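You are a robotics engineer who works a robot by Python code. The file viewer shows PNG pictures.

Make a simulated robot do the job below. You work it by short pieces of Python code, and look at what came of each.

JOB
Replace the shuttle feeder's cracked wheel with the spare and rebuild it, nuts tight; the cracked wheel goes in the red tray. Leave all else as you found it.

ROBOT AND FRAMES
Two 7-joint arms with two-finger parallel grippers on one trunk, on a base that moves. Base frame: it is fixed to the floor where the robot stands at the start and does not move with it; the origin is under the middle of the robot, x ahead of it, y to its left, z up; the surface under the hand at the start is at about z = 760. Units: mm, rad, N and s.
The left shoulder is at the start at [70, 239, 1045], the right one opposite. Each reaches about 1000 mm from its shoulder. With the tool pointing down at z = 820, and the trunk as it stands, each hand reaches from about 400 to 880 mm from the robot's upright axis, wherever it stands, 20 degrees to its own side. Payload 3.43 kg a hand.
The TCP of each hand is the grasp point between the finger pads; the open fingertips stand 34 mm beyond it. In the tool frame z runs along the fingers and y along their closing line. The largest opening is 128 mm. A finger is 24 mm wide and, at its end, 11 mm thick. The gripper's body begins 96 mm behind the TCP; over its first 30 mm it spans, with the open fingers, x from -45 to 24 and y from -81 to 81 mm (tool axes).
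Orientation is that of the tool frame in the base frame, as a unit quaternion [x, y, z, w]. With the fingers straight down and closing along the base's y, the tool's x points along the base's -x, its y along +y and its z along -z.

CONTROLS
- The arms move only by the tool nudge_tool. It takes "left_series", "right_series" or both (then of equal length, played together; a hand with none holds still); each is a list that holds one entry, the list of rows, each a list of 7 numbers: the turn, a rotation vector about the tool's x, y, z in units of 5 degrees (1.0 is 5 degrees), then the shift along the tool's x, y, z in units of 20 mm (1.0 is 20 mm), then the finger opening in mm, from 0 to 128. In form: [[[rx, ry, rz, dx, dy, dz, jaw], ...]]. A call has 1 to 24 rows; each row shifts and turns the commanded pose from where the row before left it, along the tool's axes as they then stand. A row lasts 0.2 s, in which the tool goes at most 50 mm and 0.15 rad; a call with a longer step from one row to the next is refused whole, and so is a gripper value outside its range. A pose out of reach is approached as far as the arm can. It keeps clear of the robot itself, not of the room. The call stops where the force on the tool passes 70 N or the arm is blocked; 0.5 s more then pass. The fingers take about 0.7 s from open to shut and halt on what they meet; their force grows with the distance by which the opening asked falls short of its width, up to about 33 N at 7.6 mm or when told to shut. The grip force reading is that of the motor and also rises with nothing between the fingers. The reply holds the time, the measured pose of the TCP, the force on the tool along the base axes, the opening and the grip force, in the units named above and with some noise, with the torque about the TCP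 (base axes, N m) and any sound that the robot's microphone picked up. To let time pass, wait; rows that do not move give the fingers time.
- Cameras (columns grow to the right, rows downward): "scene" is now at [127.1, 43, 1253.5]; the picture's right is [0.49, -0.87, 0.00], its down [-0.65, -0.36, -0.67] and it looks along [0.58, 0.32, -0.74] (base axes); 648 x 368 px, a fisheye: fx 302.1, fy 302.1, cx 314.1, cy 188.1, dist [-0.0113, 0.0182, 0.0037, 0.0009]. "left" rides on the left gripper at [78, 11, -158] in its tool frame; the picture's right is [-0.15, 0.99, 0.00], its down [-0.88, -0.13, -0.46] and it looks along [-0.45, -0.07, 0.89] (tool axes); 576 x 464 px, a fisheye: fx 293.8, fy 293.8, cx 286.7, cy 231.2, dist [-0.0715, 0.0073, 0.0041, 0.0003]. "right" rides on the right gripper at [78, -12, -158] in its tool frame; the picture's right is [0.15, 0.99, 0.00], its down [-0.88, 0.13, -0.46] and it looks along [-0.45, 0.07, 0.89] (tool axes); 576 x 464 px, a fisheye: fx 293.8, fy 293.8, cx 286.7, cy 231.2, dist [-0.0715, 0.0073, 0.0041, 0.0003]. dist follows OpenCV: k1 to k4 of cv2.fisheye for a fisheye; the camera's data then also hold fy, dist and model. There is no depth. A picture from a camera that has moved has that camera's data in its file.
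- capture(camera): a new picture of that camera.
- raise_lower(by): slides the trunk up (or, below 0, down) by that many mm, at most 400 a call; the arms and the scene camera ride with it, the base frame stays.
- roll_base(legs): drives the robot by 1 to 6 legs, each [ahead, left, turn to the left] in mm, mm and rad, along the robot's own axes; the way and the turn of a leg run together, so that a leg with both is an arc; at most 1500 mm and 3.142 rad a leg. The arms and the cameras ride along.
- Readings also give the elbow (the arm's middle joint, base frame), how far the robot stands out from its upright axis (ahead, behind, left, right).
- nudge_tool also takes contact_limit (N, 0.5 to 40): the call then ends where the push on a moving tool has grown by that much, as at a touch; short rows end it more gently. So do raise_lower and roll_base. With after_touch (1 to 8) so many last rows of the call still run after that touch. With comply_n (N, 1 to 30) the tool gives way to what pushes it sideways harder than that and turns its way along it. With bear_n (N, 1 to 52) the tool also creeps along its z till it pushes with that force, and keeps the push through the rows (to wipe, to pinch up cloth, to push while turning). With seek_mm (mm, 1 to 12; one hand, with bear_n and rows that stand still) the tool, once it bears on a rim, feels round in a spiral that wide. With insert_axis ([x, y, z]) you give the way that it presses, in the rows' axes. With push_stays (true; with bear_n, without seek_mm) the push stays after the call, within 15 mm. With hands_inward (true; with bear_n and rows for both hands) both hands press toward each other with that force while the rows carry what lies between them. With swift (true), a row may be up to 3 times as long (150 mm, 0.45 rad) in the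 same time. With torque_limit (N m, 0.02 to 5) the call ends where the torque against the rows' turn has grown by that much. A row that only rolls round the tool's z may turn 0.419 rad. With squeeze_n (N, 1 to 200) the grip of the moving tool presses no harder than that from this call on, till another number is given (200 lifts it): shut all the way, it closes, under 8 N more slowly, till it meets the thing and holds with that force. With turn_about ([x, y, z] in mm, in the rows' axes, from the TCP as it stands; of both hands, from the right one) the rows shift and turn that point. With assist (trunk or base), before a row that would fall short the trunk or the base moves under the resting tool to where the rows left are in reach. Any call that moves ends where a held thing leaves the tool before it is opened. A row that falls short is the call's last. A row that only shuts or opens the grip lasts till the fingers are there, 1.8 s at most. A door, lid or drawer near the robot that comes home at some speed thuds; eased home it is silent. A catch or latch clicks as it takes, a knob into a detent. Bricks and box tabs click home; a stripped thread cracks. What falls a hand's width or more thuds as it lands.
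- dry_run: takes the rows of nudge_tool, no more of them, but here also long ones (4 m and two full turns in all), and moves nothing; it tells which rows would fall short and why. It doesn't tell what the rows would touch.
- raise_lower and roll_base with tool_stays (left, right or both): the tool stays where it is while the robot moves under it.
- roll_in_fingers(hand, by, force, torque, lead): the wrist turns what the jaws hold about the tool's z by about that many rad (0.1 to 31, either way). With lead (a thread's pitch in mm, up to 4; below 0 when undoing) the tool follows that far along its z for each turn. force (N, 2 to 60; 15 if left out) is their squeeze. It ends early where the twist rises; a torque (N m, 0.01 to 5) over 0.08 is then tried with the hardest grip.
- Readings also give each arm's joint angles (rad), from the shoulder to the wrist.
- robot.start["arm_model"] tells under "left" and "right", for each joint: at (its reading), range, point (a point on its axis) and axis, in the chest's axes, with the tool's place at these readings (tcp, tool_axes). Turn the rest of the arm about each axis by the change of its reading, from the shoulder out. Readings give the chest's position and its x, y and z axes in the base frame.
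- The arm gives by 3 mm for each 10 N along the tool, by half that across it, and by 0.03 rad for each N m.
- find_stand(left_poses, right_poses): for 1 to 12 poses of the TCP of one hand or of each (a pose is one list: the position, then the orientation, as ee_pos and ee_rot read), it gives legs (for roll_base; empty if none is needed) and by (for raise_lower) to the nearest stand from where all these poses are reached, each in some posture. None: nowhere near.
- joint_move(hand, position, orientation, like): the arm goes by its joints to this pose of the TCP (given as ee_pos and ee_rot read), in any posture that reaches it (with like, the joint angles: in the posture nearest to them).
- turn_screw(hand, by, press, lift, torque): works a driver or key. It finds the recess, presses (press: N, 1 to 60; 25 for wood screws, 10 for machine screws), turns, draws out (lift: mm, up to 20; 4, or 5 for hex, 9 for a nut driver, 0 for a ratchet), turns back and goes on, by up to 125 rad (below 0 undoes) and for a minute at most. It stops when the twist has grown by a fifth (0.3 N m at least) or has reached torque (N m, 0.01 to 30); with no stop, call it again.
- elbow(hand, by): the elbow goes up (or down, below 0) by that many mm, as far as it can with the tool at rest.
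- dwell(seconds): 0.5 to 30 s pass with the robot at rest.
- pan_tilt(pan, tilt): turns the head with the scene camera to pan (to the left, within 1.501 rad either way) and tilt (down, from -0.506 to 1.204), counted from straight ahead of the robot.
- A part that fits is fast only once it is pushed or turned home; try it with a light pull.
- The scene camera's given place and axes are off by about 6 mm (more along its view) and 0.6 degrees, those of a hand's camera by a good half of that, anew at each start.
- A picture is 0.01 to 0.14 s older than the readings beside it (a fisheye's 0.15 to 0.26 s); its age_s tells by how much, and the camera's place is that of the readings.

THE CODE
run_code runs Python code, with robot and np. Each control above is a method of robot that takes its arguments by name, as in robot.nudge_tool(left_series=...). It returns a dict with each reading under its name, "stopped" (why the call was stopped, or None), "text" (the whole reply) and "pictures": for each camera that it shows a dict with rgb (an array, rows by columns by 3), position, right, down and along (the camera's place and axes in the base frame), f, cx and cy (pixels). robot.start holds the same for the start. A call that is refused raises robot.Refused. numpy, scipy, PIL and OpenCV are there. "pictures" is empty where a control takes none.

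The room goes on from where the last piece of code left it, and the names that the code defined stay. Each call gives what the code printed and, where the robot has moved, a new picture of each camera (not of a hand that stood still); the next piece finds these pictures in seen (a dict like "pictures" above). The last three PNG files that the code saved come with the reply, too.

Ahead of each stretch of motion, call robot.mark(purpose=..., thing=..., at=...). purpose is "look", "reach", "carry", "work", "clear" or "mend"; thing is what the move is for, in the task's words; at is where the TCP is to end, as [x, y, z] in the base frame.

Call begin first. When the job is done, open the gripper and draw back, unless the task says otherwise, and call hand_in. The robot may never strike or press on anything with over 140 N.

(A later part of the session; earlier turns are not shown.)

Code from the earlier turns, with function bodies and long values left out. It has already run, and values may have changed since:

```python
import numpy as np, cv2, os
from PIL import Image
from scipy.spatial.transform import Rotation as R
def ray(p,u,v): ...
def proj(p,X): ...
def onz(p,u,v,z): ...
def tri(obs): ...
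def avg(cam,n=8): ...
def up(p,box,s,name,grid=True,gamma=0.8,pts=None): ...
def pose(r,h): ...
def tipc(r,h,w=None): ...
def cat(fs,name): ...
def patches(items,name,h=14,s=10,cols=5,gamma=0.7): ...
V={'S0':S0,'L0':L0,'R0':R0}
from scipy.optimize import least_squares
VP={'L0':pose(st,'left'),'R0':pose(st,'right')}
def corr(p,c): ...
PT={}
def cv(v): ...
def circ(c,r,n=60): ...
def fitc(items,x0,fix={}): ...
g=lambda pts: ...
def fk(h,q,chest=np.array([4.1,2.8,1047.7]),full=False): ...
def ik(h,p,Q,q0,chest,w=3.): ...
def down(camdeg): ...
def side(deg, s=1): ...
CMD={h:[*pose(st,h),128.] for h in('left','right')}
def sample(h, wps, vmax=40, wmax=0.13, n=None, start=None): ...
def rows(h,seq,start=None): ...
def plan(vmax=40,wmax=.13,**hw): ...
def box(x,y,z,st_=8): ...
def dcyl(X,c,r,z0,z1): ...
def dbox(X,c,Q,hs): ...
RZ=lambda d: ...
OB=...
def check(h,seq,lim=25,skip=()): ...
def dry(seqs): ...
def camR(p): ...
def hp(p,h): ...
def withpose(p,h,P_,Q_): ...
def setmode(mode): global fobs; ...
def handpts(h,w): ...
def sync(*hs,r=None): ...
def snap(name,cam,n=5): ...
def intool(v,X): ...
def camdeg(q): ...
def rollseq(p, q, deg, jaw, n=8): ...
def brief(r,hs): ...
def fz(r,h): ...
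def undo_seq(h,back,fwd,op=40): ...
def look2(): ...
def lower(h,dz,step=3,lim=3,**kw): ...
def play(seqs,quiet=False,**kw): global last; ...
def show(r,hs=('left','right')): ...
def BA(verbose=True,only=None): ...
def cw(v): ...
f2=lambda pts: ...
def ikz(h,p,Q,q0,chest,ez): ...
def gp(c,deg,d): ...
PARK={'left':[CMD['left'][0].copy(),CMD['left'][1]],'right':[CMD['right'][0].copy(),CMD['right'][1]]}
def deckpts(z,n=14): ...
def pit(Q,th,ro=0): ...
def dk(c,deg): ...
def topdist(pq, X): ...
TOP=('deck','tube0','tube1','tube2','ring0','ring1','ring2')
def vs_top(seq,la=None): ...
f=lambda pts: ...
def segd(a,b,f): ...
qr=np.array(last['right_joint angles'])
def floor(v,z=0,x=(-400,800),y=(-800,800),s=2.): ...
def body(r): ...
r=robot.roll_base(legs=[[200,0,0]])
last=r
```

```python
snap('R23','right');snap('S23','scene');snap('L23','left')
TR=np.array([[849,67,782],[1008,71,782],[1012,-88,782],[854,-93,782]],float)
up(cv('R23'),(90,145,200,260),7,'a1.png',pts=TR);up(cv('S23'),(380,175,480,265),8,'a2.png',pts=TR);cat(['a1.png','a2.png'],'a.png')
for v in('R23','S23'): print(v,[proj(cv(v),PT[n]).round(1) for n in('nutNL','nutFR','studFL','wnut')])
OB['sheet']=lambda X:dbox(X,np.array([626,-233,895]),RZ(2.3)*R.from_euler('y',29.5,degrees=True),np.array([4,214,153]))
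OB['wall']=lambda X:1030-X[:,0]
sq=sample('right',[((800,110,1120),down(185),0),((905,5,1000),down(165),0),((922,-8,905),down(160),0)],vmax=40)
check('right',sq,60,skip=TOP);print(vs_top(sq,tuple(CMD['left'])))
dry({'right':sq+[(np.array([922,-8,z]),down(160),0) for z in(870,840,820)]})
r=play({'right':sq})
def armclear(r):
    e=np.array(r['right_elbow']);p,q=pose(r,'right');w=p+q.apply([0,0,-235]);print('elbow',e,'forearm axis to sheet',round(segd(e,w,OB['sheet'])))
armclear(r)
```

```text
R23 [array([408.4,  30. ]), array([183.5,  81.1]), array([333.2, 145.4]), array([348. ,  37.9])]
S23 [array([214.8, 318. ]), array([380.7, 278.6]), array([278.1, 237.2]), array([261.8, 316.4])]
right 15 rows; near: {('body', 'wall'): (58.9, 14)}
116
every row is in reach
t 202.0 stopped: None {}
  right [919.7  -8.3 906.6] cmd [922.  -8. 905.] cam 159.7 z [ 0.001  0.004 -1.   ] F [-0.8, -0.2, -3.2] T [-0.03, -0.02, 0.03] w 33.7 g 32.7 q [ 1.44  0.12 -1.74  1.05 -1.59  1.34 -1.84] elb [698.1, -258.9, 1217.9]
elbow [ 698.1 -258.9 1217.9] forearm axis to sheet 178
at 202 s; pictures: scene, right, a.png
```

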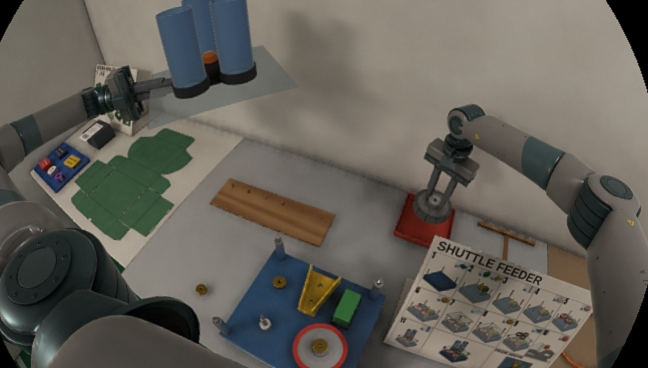

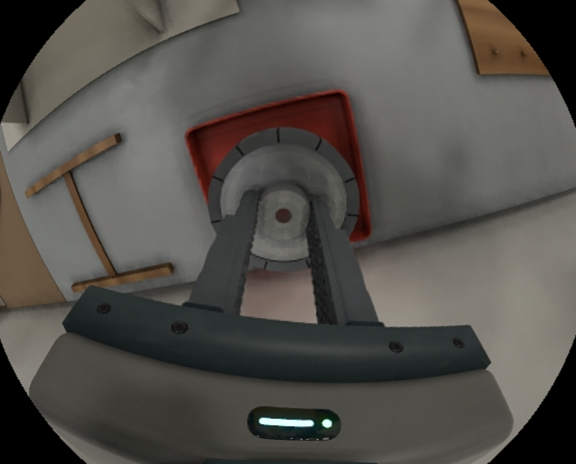

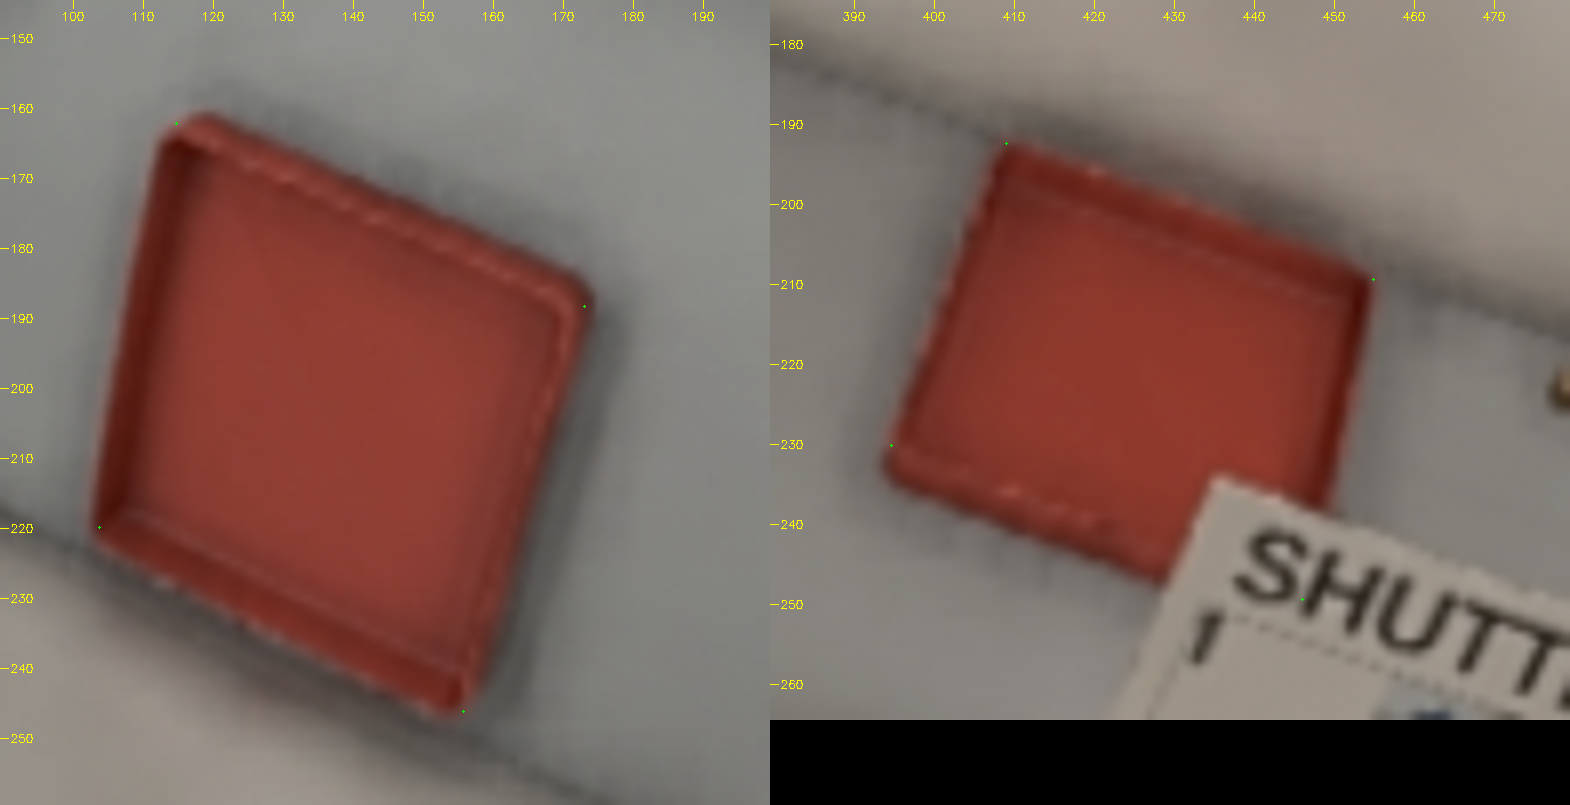

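```python
snap('R24','right')
c=np.array([onz(cv('R24'),u,v,782) for u,v in[(186,131),(344,90),(370,237)]]);print(c.round(1));ctr=(c[0]+c[2])/2;print(ctr)
T=np.array([ctr[0]-6+2,ctr[1],836])
r=play({'right':sample('right',[(T,down(160),0)],vmax=25)});armclear(r)
r=lower('right',22,2.5,lim=4);armclear(r)
```

```text
[[ 852.6  -93.   782. ]
 [ 847.3   65.6  782. ]
 [1009.6   71.6  782. ]]
[931.10507196 -10.70709418 782.        ]
t 203.4 stopped: None {}
  right [925.5 -10.2 836.7] cmd [927.1 -10.7 836. ] cam 159.7 z [ 0.001  0.004 -1.   ] F [-0.2, 1.0, -2.4] T [0.02, -0.02, 0.02] w 33.7 g 33.1 q [ 1.34  0.07 -1.76  0.91 -1.62  1.26 -1.92] elb [689.0, -236.7, 1174.4]
elbow [ 689.  -236.7 1174.4] forearm axis to sheet 130
t 205.6 stopped: stopped in row 8 (right hand): the force on the tool changed by as much as was asked; the commanded pose now l {}
  right [925.7 -10.3 823.8] cmd [927.1 -10.7 823.8] cam 159.7 z [ 0.001  0.004 -1.   ] F [0.0, -0.3, -1.6] T [0.0, -0.04, -0.01] w 33.7 g 32.5 q [ 1.32  0.06 -1.76  0.87 -1.63  1.25 -1.94] elb [682.4, -234.1, 1167.4]
elbow [ 682.4 -234.1 1167.4] forearm axis to sheet 120
at 206 s; pictures: scene, right
```

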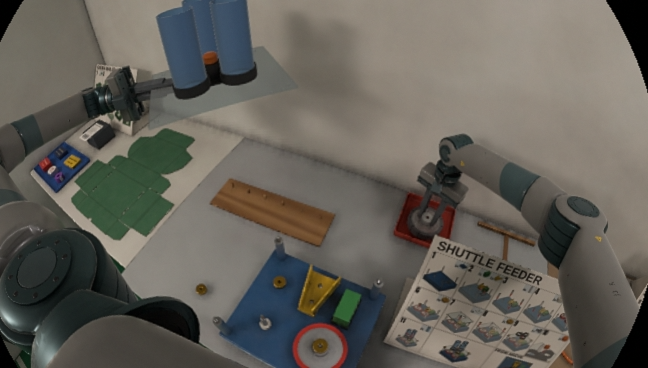

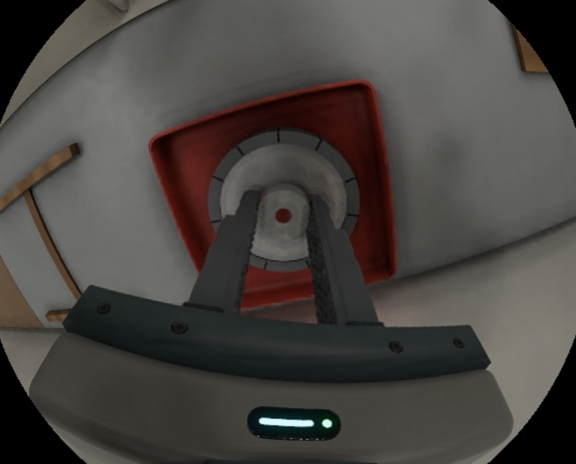

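```python
p,q,_=CMD['right']
robot.mark(purpose='clear',thing='the cracked wheel',at=[880,-40,1090])
sq=[(p,q,54)]+sample('right',[(p+[0,0,60],q,54),((885,-35,1060),down(172),54),((780,-150,1135),down(190),54),((664,-252,1135),down(200),54)],vmax=44,start=[p,q,54])
check('right',sq,60,skip=TOP);dry({'right':sq})
r=play({'right':sq})
snap('S25','scene');up(cv('S25'),(380,175,480,265),8,'a.png')
robot.mark(purpose='reach',thing='the spare wheel',at=[462,-252,820])
r=robot.roll_base(legs=[[-200,0,0]]);last=r;sync('left','right');show(r);body(r)
assert not r['stopped']
```

```text
right 16 rows; near: {('fing', 'table'): (28.8, 0), ('body', 'wall'): (53.8, 1), ('wrist', 'wall'): (58.0, 0)}
every row is in reach
t 210.4 stopped: None {}
  right [ 663.7 -253.2 1132.6] cmd [ 664. -252. 1135.] cam 199.7 z [ 0.001  0.006 -1.   ] F [0.3, 0.4, -0.1] T [0.01, -0.01, 0.01] w 54.0 g 0.1 q [ 1.79  0.96 -1.56  2.24 -1.35  1.64 -2.19] elb [538.1, -569.4, 1334.3]
t 212.9 stopped: None {}
  left [ 485.9  606.3 1189.1] cmd [ 485.9  606.3 1189.1] cam 34.7 z [ 0.57  -0.822  0.005] F [0.5, -0.3, -9.6] T [0.93, 0.62, -0.04] w 6.2 g 32.9 q [ 1.41  1.71 -1.69  1.41  0.16  1.29 -0.29] elb [49.0, 667.9, 1272.2]
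  right [ 463.6 -255.3 1133.5] cmd [ 463.6 -255.3 1133.5] cam 199.7 z [-0.001  0.006 -1.   ] F [-0.4, 0.7, 0.2] T [0.01, 0.03, -0.02] w 54.0 g 0.0 q [ 1.79  0.96 -1.55  2.24 -1.35  1.64 -2.19] elb [336.1, -570.3, 1335.8]
base [2.0, -0.3, -0.006] chest [7.3, 3.8, 1279.4] travel [-754.0, 186.0]
at 213 s; pictures: scene, right, left, a.png
```

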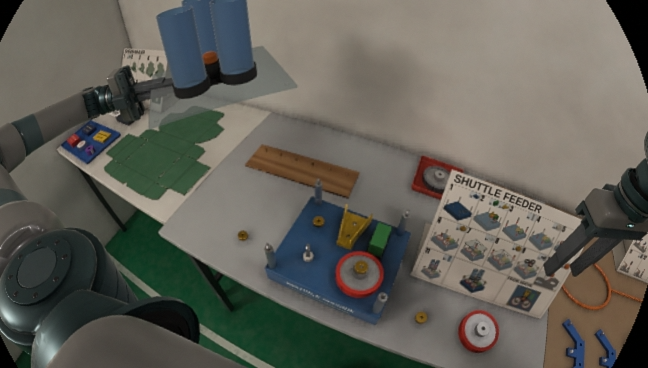

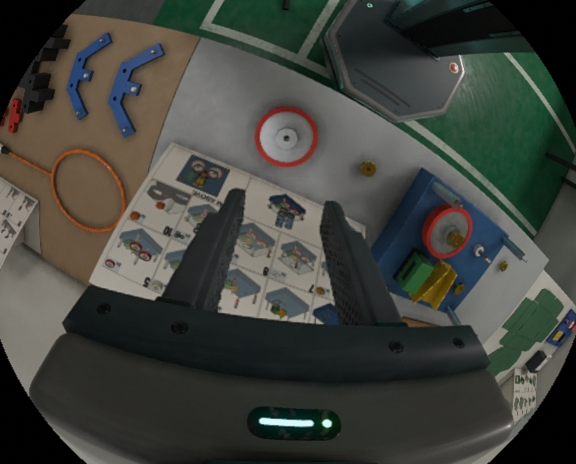

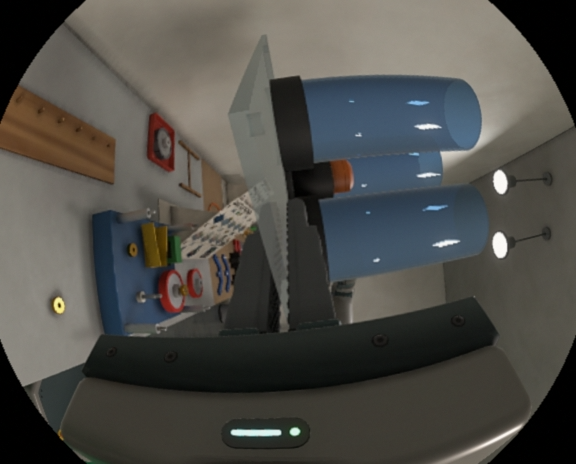

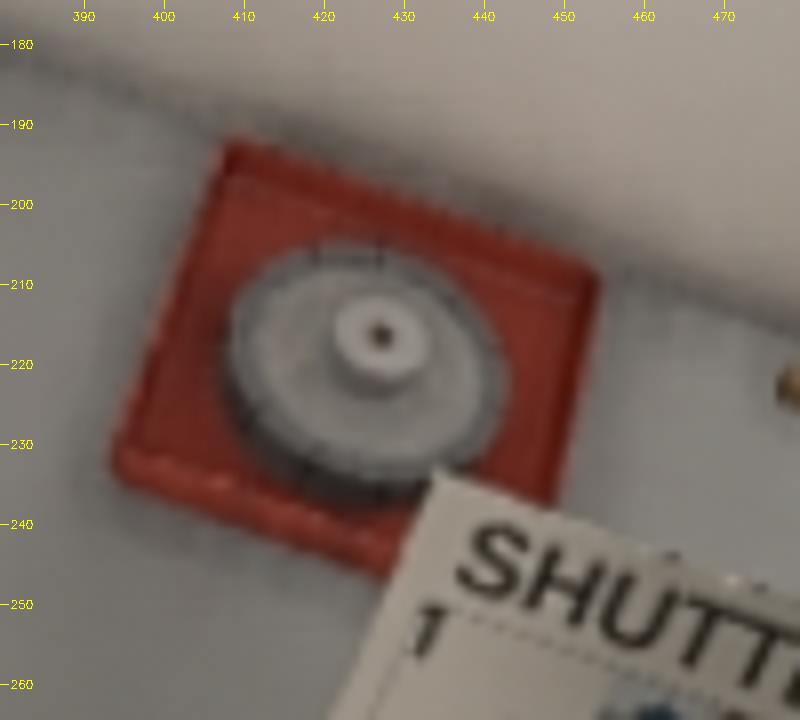

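```python
r=robot.raise_lower(by=-230);last=r;sync('left','right');show(r);body(r)
snap('R26','right');snap('S26','scene');snap('L26','left')
it=[]
for v in('R26','S26'):
    for n in ('spare','baseNRb','baseNRt','baseNLb','baseNLt','studNR','nutNL','nutFR','studFL','wnut','bNL','bFL','peg1','tabNL','standFL'):
        u,w=proj(cv(v),PT[n])
        if (v[0]=='S') or (5<u<570 and 5<w<320 and np.hypot(u-287,w-231)<305): it.append((n+' '+v,V[v],u,w))
patches(it,'a.png',h=12,s=10,cols=6)
```

```text
t 216.5 stopped: None {}
  left [485.1 606.8 957.2] cmd [485.1 606.8 957.2] cam 34.7 z [ 0.57  -0.822  0.003] F [0.0, 0.5, -9.9] T [0.9, 0.61, -0.02] w 6.2 g 32.9 q [ 1.39  1.71 -1.68  1.41  0.16  1.29 -0.29] elb [47.9, 668.6, 1042.6]
  right [ 463.8 -255.9  903.5] cmd [ 463.8 -255.9  903.5] cam 199.7 z [-0.001  0.006 -1.   ] F [-0.1, -0.6, -0.1] T [0.0, 0.0, -0.02] w 54.0 g 0.1 q [ 1.79  0.96 -1.56  2.24 -1.35  1.63 -2.19] elb [335.5, -573.5, 1106.8]
base [2.0, -0.3, -0.006] chest [6.4, 3.2, 1048.1] travel [-524.0, 416.0]
at 216 s; pictures: scene, right, left, a.png
```

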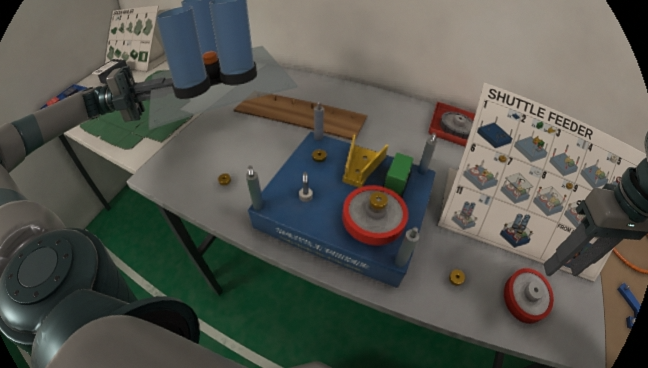

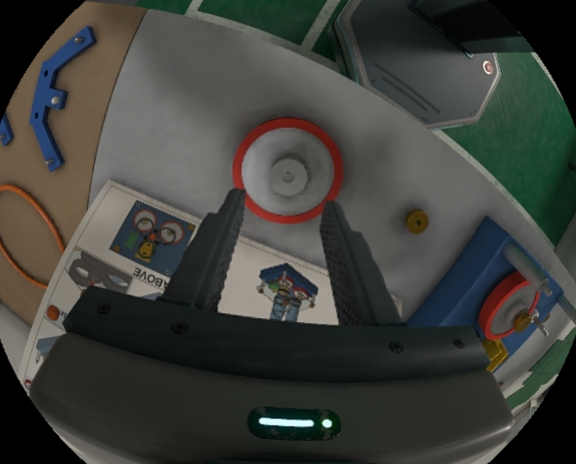

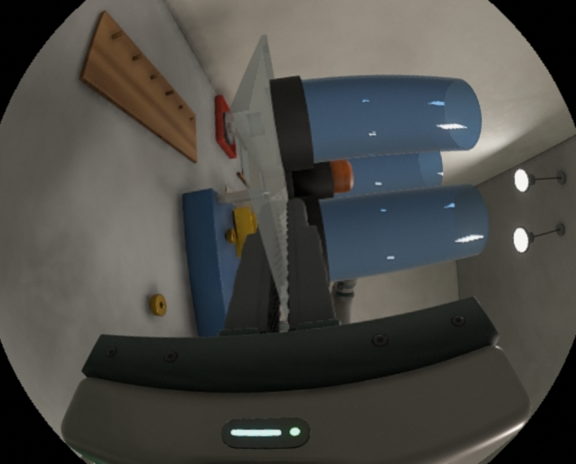

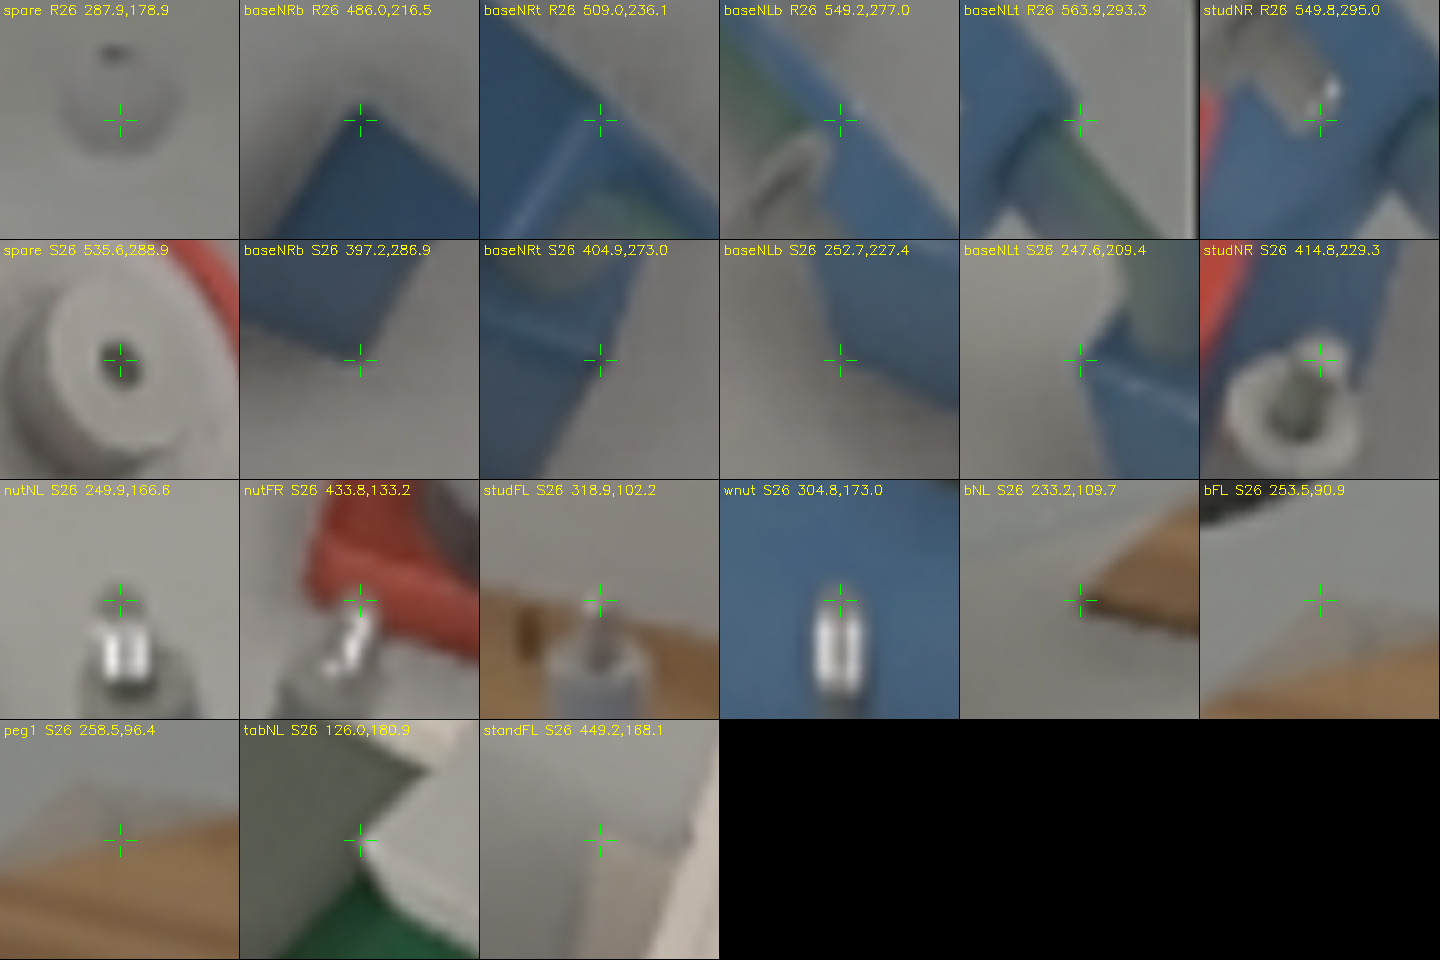

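```python
SP=onz(cv('R26'),287.8,177.2,796.6);print(SP)
T=np.array([SP[0],SP[1],836])
r=play({'right':sample('right',[(T+[0,0,25],down(200),54),(T,down(200),54)],vmax=25)})
snap('R27','right')
up(cv('R27'),(225,145,345,265),7,'a.png',pts=np.vstack([circ(SP,18.3,30),circ(SP,5.4,12)]))
```

```text
[ 460.53597858 -252.68724043  796.6       ]
t 218.2 stopped: None {}
  right [ 460.2 -251.6  834.9] cmd [ 460.5 -252.7  836. ] cam 200.1 z [-0.003  0.004 -1.   ] F [-0.5, -0.4, -0.4] T [0.0, 0.0, 0.01] w 54.0 g 0.1 q [ 1.66  0.96 -1.61  2.28 -1.5   1.56 -2.17] elb [342.9, -572.8, 1068.6]
at 218 s; pictures: scene, right, a.png
```

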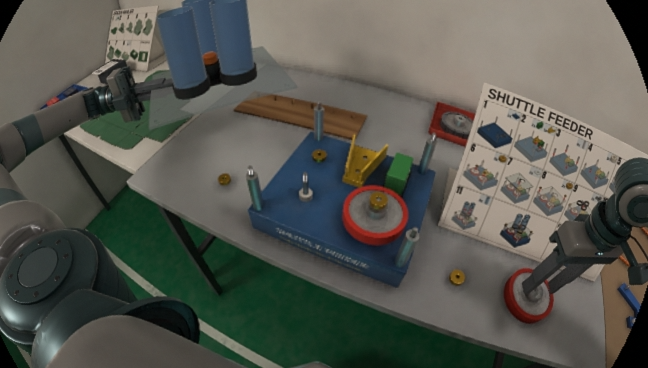

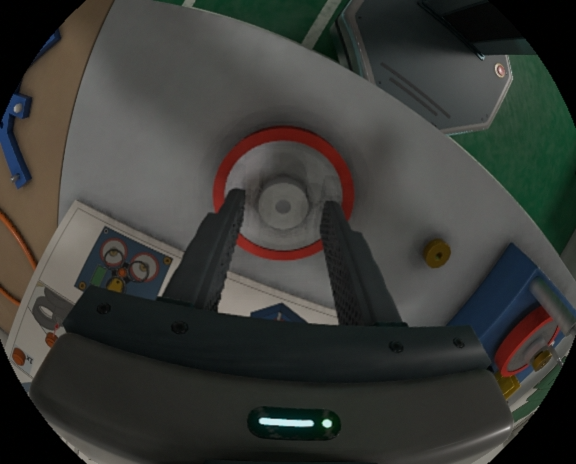

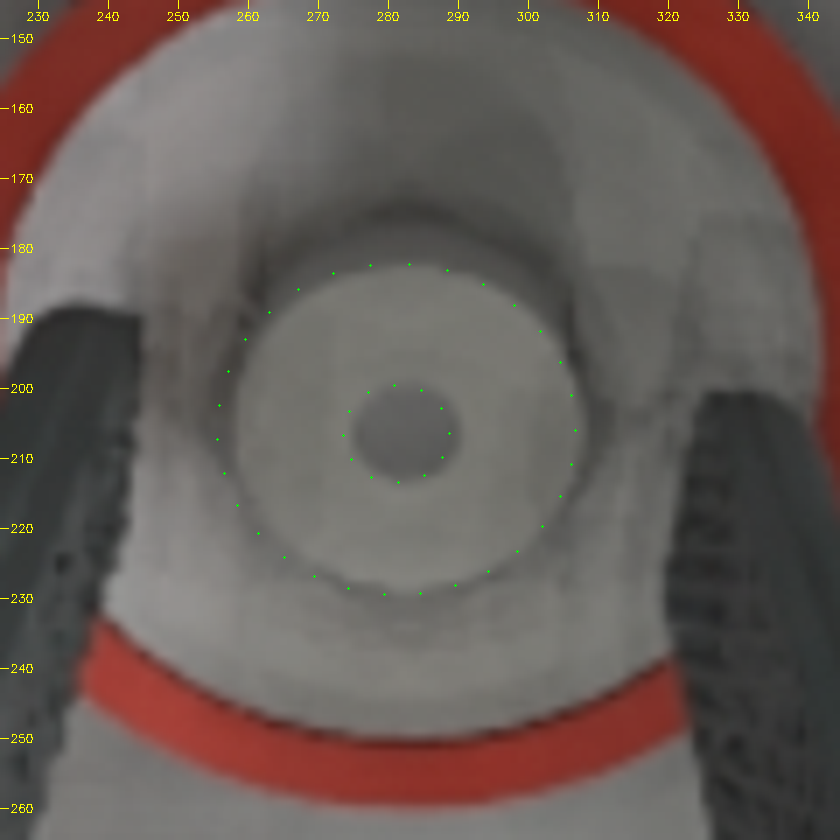

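```python
p=np.array([T[0],T[1],821.2]);q=down(200)
r=play({'right':sample('right',[(p,q,52)],vmax=5)},contact_limit=5)
r=play({'right':[(CMD['right'][0],q,0)]*3})
AX=np.array([442.9,227.0])
robot.mark(purpose='carry',thing='the spare wheel',at=[AX[0],AX[1],896.5])
sq=sample('right',[(p+[0,0,25],q,0),((458,-190,965),q,0),((452,-70,1008),q,0),((446,130,1005),q,0),((443,215,990),q,0),((AX[0],AX[1],962),q,0)],vmax=40)
def wheelpts(): return np.vstack([circ([0,0,z],55,24) for z in(38,60)]+[circ([0,0,60],r_,16) for r_ in(15,35)])
OB['axle']=lambda X:dcyl(X,AX,4,823,887)
def checkw(seq):
    print({n:round(min(f(p+q.apply(wheelpts())).min() for p,q,_ in seq)) for n,f in OB.items() if n not in TOP+('wheel','wall')})
checkw(sq);check('right',sq,skip=TOP+('wheel',));LA=tuple(CMD['left']);print(vs_top(sq));dry({'right':sq})
r=play({'right':sq})
snap('R28','right');snap('S28','scene');snap('L28','left')
up(cv('R22'),(235,165,335,265),7,'a1.png');up(cv('R28'),(235,165,335,265),7,'a2.png');cat(['a1.png','a2.png'],'a.png')
```

```text
t 219.7 stopped: None {}
  right [ 461.8 -251.1  820.9] cmd [ 460.5 -252.7  821.2] cam 200.0 z [-0.004  0.001 -1.   ] F [-0.5, 0.4, 0.8] T [0.0, -0.05, 0.0] w 51.9 g 0.1 q [ 1.63  0.96 -1.62  2.28 -1.54  1.55 -2.18] elb [341.4, -572.1, 1059.3]
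t 220.7 stopped: None {}
  right [ 461.7 -251.   820.8] cmd [ 460.5 -252.7  821.2] cam 200.0 z [-0.002 -0.    -1.   ] F [-0.4, 1.08, 0.56] T [0.05, -0.04, -0.02] w 34.9 g 32.9 q [ 1.63  0.96 -1.62  2.28 -1.54  1.55 -2.17] elb [342.4, -572.2, 1059.4]
{'table': 20, 'sheet': 37, 'base': 79, 'studNL': 25, 'studFR': 113, 'studFL': 110, 'studNR': 28, 'chute': 21, 'wheel2': 45, 'batt': 78, 'axle': 19}
right 18 rows; near: {}
136
every row is in reach
t 224.9 stopped: None {}
  right [446.1 228.8 963. ] cmd [442.9 227.  962. ] cam 200.0 z [-0.002 -0.    -1.   ] F [0.3, -0.7, -4.6] T [0.0, 0.01, 0.0] w 34.9 g 32.6 q [ 1.93 -0.22 -1.54  1.48 -1.22  1.55 -1.79] elb [458.9, -114.5, 1190.6]
at 225 s; pictures: scene, right, a.png
```

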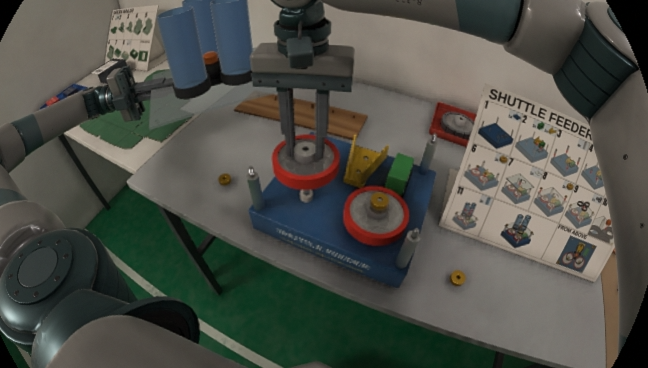

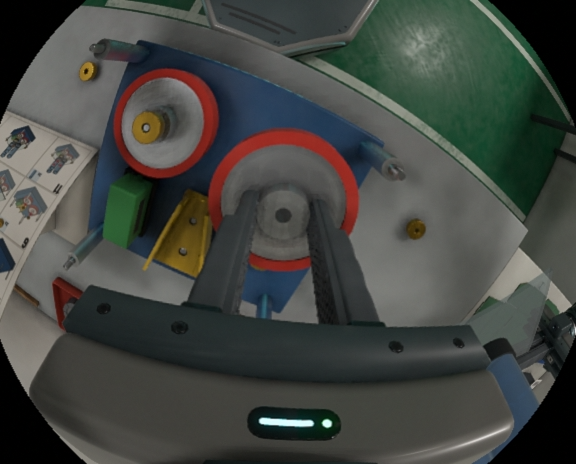

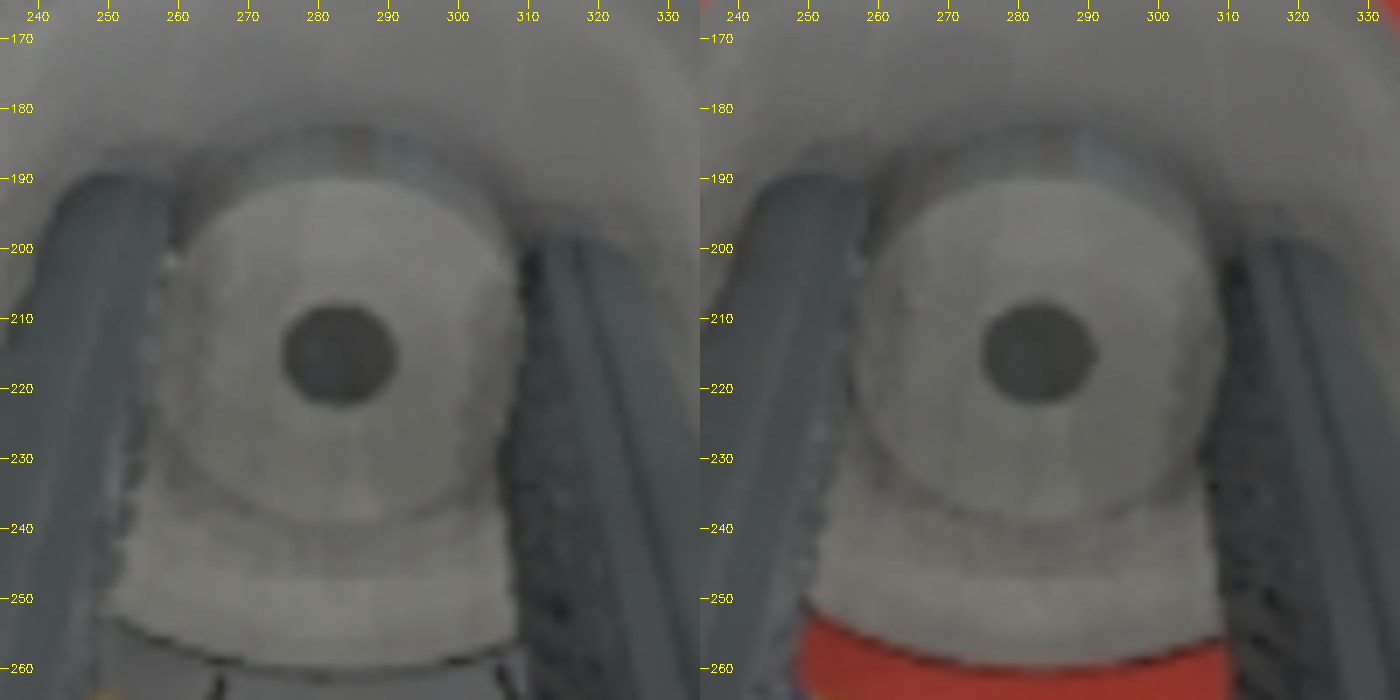

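```python
def track(va,vb,X,h=9,s=4):
    # find in vb the pixel of world point X as it appears in va (level patch at X's height)
    g=np.arange(-h*s,h*s+1)/s;sr=4;g2=np.arange(-(h+sr)*s,(h+sr)*s+1)/s
    def warp(v,gg):
        A,B=np.meshgrid(gg,gg,indexing='ij');P3=np.stack([X[0]+A.ravel(),X[1]+B.ravel(),np.full(A.size,X[2])],1)
        uv=proj(cv(v),P3).reshape(*A.shape,2).astype(np.float32)
        return cv2.remap(V[v]['rgb'],uv[...,0],uv[...,1],cv2.INTER_CUBIC).astype(np.float32)
    a,b=warp(va,g),warp(vb,g2);m=cv2.matchTemplate(b,a,cv2.TM_CCOEFF_NORMED);i,j=np.unravel_index(m.argmax(),m.shape)
    return np.array([i/s-sr,j/s-sr]),m.max()
def report(va,vb,pts,h=14):
    out=[]
    for n,X in pts.items():
        d_,c=track(va,vb,np.array(X,float),h);print('  ',n,d_,round(float(c),2));out.append((*d_,c))
    return np.array(out)
p,q,_=CMD['right'];err=pose(last,'right')[0]-p
r=play({'right':sample('right',[(np.array([443.0-err[0],227.2-err[1],951]),q,0)],vmax=5)})
snap('R29','right')
LM={'nut2':(447.3,94,887),'parkL':(440,440,776),'parkR':(440,-90,776),'baseNL':(372,301,823),'baseNR':(382,15,823),'batt':(535,80,872),'chute':(520,165,845)}
report('R21','R29',LM);print(VP['R21'][0],VP['R29'][0])
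```

```text
t 226.2 stopped: None {}
  right [441.9 227.9 952.7] cmd [439.8 225.4 951. ] cam 200.0 z [-0.002 -0.    -1.   ] F [0.5, 0.5, -2.5] T [-0.02, 0.0, 0.01] w 34.9 g 32.9 q [ 1.93 -0.22 -1.56  1.51 -1.22  1.52 -1.78] elb [457.3, -112.8, 1189.6]
   nut2 [-1.25  1.25] 0.83
   parkL [-0.75 -0.25] 0.96
   parkR [-1.5  0. ] 0.91
   baseNL [-1.   0.5] 0.98
   baseNR [-1.5  1. ] 0.98
   batt [-2.   1.5] 0.91
   chute [-0.75  0.75] 0.58
[442.7 227.2 896.5] [441.9 227.9 952.7]
at 226 s; pictures: scene, right
```

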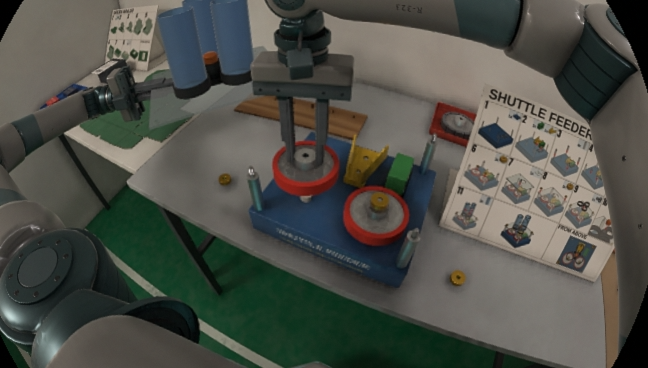

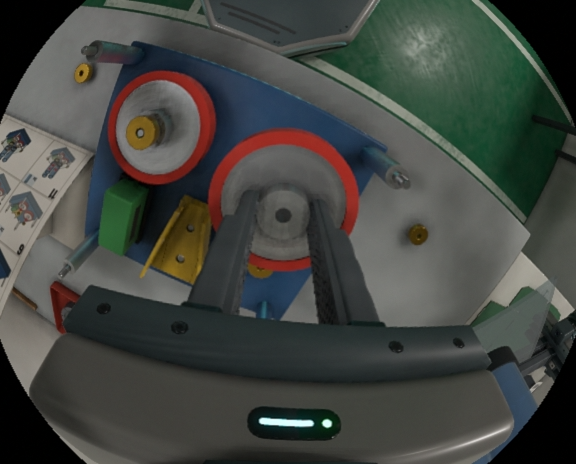

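```python
p,q,_=CMD['right']
r=play({'right':[(p-[0,0,dz],q,0) for dz in(3,6,9,13,18,24,30,36,42,47,51,54,56,58,60,62)]},contact_limit=8)
snap('R30','right');snap('S30','scene')
up(cv('R21'),(225,155,345,275),6,'a1.png');up(cv('R30'),(225,155,345,275),6,'a2.png');cat(['a1.png','a2.png'],'a.png')
```

```text
t 229.9 stopped: stopped in row 16 (right hand): the force on the tool changed by as much as was asked; the commanded pose now  {}
  right [442.5 226.8 896.9] cmd [439.8 225.4 896.9] cam 199.9 z [ 0.004 -0.001 -1.   ] F [1.9, -0.3, -2.5] T [-0.02, -0.04, -0.02] w 34.9 g 33.1 q [ 1.86 -0.23 -1.62  1.55 -1.29  1.46 -1.74] elb [466.1, -110.0, 1156.9]
at 230 s; pictures: scene, right, a.png
```

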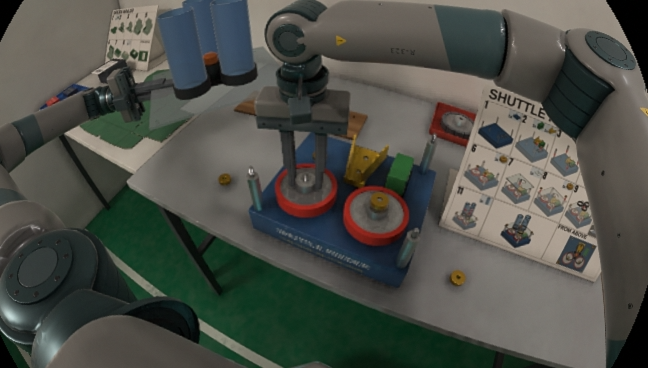

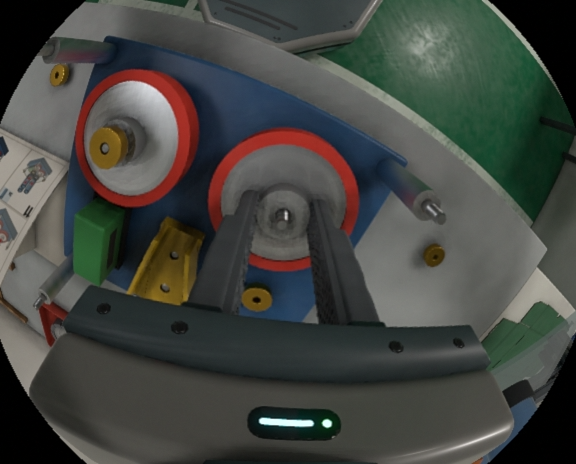

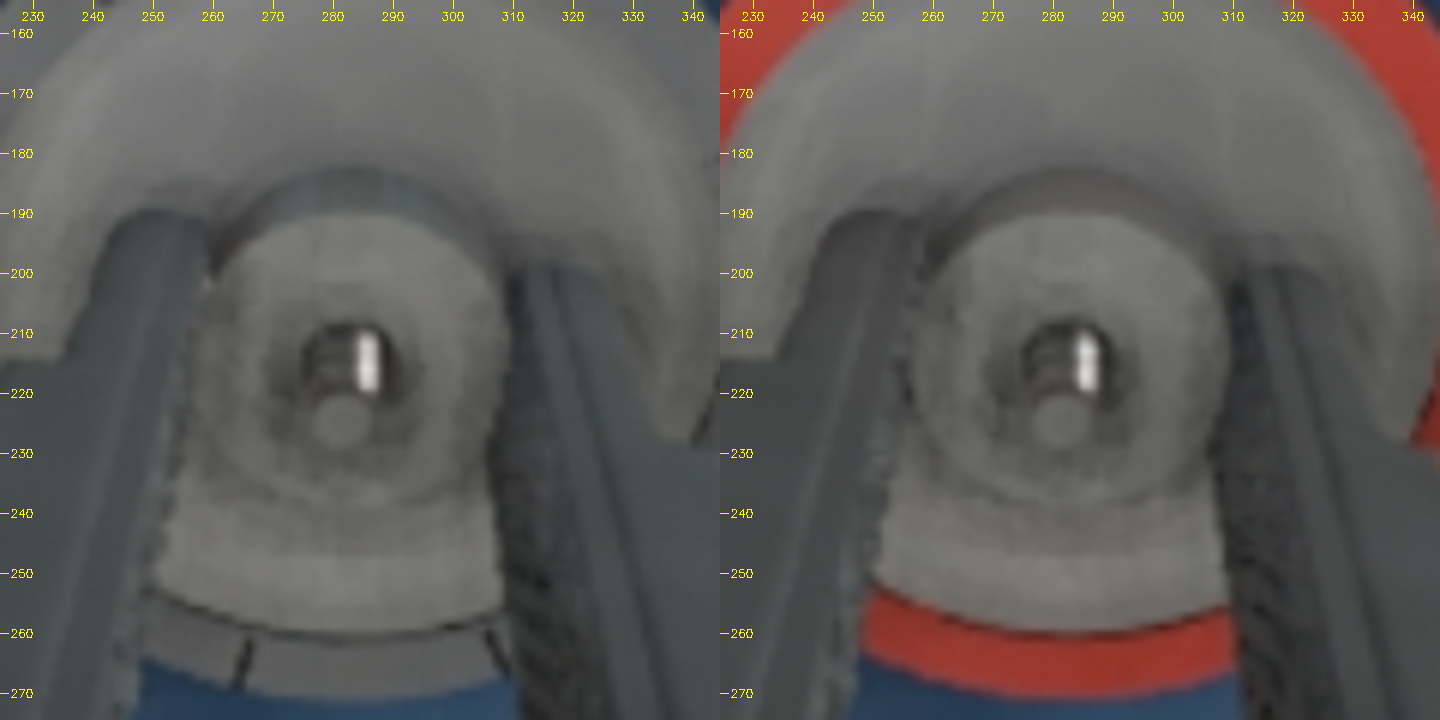

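```python
CMD['right'][0]=np.array([442.2,226.8,896.9]);p,q,_=CMD['right']
NP=PARK['wheel'][0]
robot.mark(purpose='reach',thing="the wheel's nut",at=NP.round(1).tolist())
sq=[(p,q,52)]+sample('right',[(p+[0,0,34],q,52),((500,240,933),down(225),46),((541,250,910),down(246),44),(NP+[0,0,18],down(248),44)],vmax=30,start=[p,q,52])
check('right',sq,skip=TOP);print(vs_top(sq))
r=play({'right':sq})
def nutfit(v,X,rad=14.7):
    # centre of a nut's top face from its far (lower in picture) half outline and sides
    p=cv(v);img=V[v]['rgb'].astype(np.float32);yel=(img[...,0]+img[...,1])/2-img[...,2];yel=yel/(img.sum(2)+30)
    cam=p['position'];a0=np.arctan2(X[1]-cam[1],X[0]-cam[0]);pts=[]
    for a in a0+np.radians(np.arange(-80,81,8)):
        rs=np.arange(9,20,.1);P3=np.stack([X[0]+rs*np.cos(a),X[1]+rs*np.sin(a),0*rs+X[2]],1);uv=proj(p,P3).astype(np.float32)
        y=cv2.remap(yel,uv[None,:,0],uv[None,:,1],cv2.INTER_LINEAR)[0];hi=np.median(y[:15]);lo=np.median(y[-15:]);k=np.argmax(y<(hi+lo)/2);pts.append(P3[k,:2])
    pts=np.array(pts);s=least_squares(lambda c:np.hypot(*(pts-c[:2]).T)-c[2],[X[0],X[1],rad],loss='soft_l1',f_scale=.3)
    return np.array([s.x[0],s.x[1],X[2]]),round(s.x[2],2)
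snap('R31','right')
X,rad=nutfit('R31',np.array([NP[0],NP[1],838.3]));print(X,rad,intool('R31',X))
up(cv('R31'),(235,155,335,255),8,'a.png',pts=np.vstack([circ(X,14.5,30),X]))
```

```text
right 12 rows; near: {('fing', 'wheel'): (-0.1, 0), ('fing', 'axle'): (19.4, 4), ('fing', 'chute'): (14.4, 8)}
46
t 234.1 stopped: None {}
  right [545.3 253.1 885.4] cmd [544.3 251.  884. ] cam 247.7 z [ 0.001  0.006 -1.   ] F [0.4, 0.1, 1.2] T [-0.01, 0.01, 0.01] w 44.3 g 0.0 q [ 1.74 -0.3  -1.59  1.15 -1.4   1.57 -2.88] elb [468.1, -81.1, 1113.9]
[546.49782742 253.57509838 838.3       ] 14.83 [-0.63 -0.98 47.1 ]
at 234 s; pictures: scene, right, a.png
```

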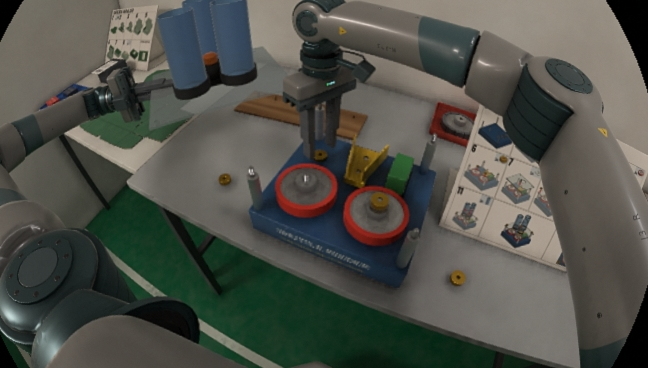

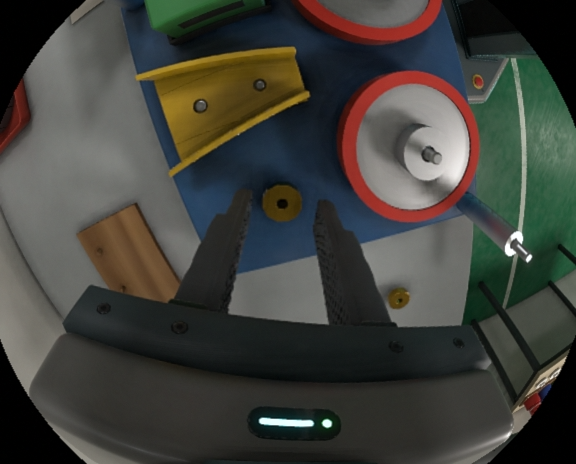

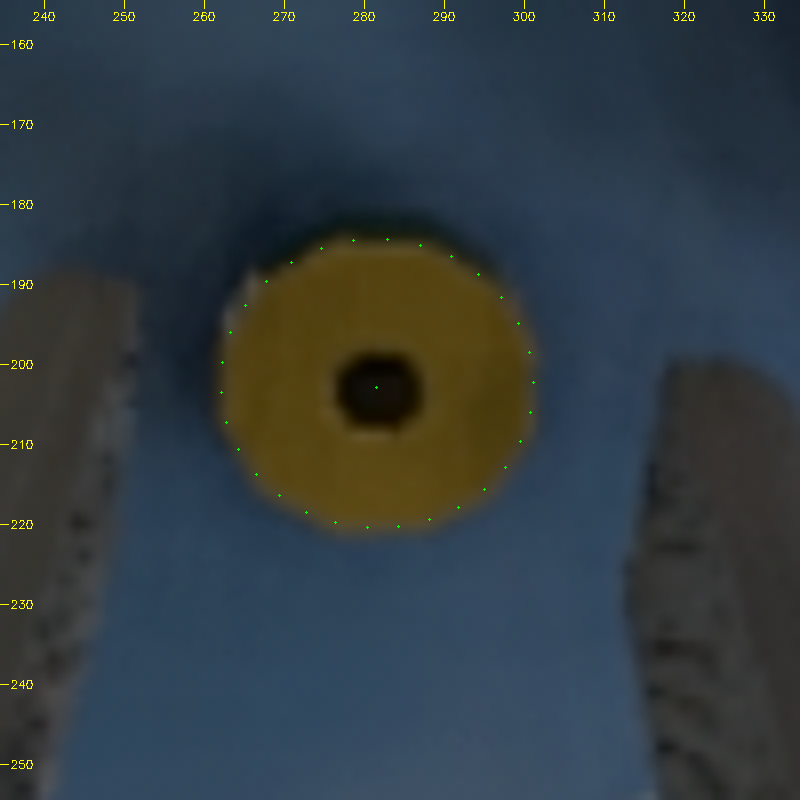

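```python
def inhand(v,z=27.3):
    p,q=VP[v];X,rad=nutfit(v,p+q.apply([0,0,z]));return intool(v,X),rad
print('refs',[ (v,inhand(v)) for v in('R3','R17','R18','R19','L5','L6','L8')])
p,q,_=CMD['right']
p=p+[1.0,0.2,-19.5]
r=play({'right':sample('right',[(p,q,42)],vmax=6)},contact_limit=5)
r=play({'right':[(CMD['right'][0],q,0)]*2})
snap('R32','right');print(inhand('R32'))
robot.mark(purpose='carry',thing="the wheel's nut",at=[442.5,226.8,919])
err=pose(last,'right')[0]-CMD['right'][0]
sq=sample('right',[(p+[0,0,45],q,0),((510,244,942),down(252),0),((455,229,946),down(255),0),((442.5-0.5,226.8-0.8,936),down(255),0)],vmax=30)
check('right',sq,skip=TOP);print(vs_top(sq))
r=play({'right':sq})
snap('R33','right');snap('S33','scene');print(inhand('R33'))
LM={'nut2':(447.3,94,887),'parkL':(440,440,776),'baseNL':(372,301,823),'batt':(535,80,872),'chuteA':(535,163,838),'chuteB':(580,164,838),'baseFL':(615,305,823)}
report('R18','R33',LM);print(VP['R18'][0],VP['R33'][0])
up(cv('R18'),(235,155,335,255),8,'a1.png');up(cv('R33'),(235,155,335,255),8,'a2.png');cat(['a1.png','a2.png'],'a.png')
```

```text
refs [('R3', (array([-7.800e-01, -2.000e-02,  2.729e+01]), np.float64(14.22))), ('R17', (array([-1.47,  0.07, 27.3 ]), np.float64(13.91))), ('R18', (array([-2.01,  0.13, 27.3 ]), np.float64(13.72))), ('R19', (array([-1.98,  0.05, 27.3 ]), np.float64(13.84))), ('L5', (array([ 0.15, -0.35, 27.3 ]), np.float64(14.39))), ('L6', (array([-0.08, -0.31, 27.3 ]), np.float64(14.59))), ('L8', (array([-0.69, -0.3 , 27.29]), np.float64(14.74)))]
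t 236.0 stopped: None {}
  right [545.1 250.4 866.4] cmd [545.3 251.2 864.5] cam 247.7 z [ 0.  0. -1.] F [0.4, 0.2, 0.5] T [0.0, 0.03, 0.0] w 42.7 g 0.0 q [ 1.72 -0.3  -1.61  1.16 -1.41  1.55 -2.88] elb [466.1, -84.4, 1100.1]
t 236.9 stopped: None {}
  right [545.3 250.7 866.3] cmd [545.3 251.2 864.5] cam 247.7 z [ 0.001  0.006 -1.   ] F [-0.51, -0.25, 0.17] T [0.03, 0.0, -0.03] w 27.2 g 33.1 q [ 1.72 -0.3  -1.61  1.16 -1.42  1.54 -2.87] elb [465.7, -82.9, 1102.5]
(array([-2.94,  0.13, 27.32]), np.float64(13.76))
right 8 rows; near: {('fing', 'base'): (23.0, 0), ('fing', 'wheel'): (11.0, 7), ('fing', 'axle'): (15.0, 7)}
44
t 239.0 stopped: None {}
  right [440.2 225.6 938. ] cmd [442. 226. 936.] cam 254.9 z [ 0.002  0.001 -1.   ] F [-1.3, 0.6, 0.0] T [0.0, 0.01, 0.0] w 27.2 g 32.4 q [ 1.85 -0.22 -1.5   1.53 -1.31  1.58 -2.69] elb [465.5, -116.4, 1155.1]
(array([-1.97e+00, -2.00e-02,  2.73e+01]), np.float64(13.94))
   nut2 [-2.5  0. ] 0.85
   parkL [-2.  -2.5] 0.49
   baseNL [-2.25 -1.75] 0.96
   batt [-2.75  0.25] 0.98
   chuteA [-3.25 -0.5 ] 0.95
   chuteB [-3.5 -0.5] 0.97
   baseFL [-4.   -1.75] 0.99
[441.5 226.6 939.3] [440.2 225.6 938. ]
at 239 s; pictures: scene, right, a.png
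```

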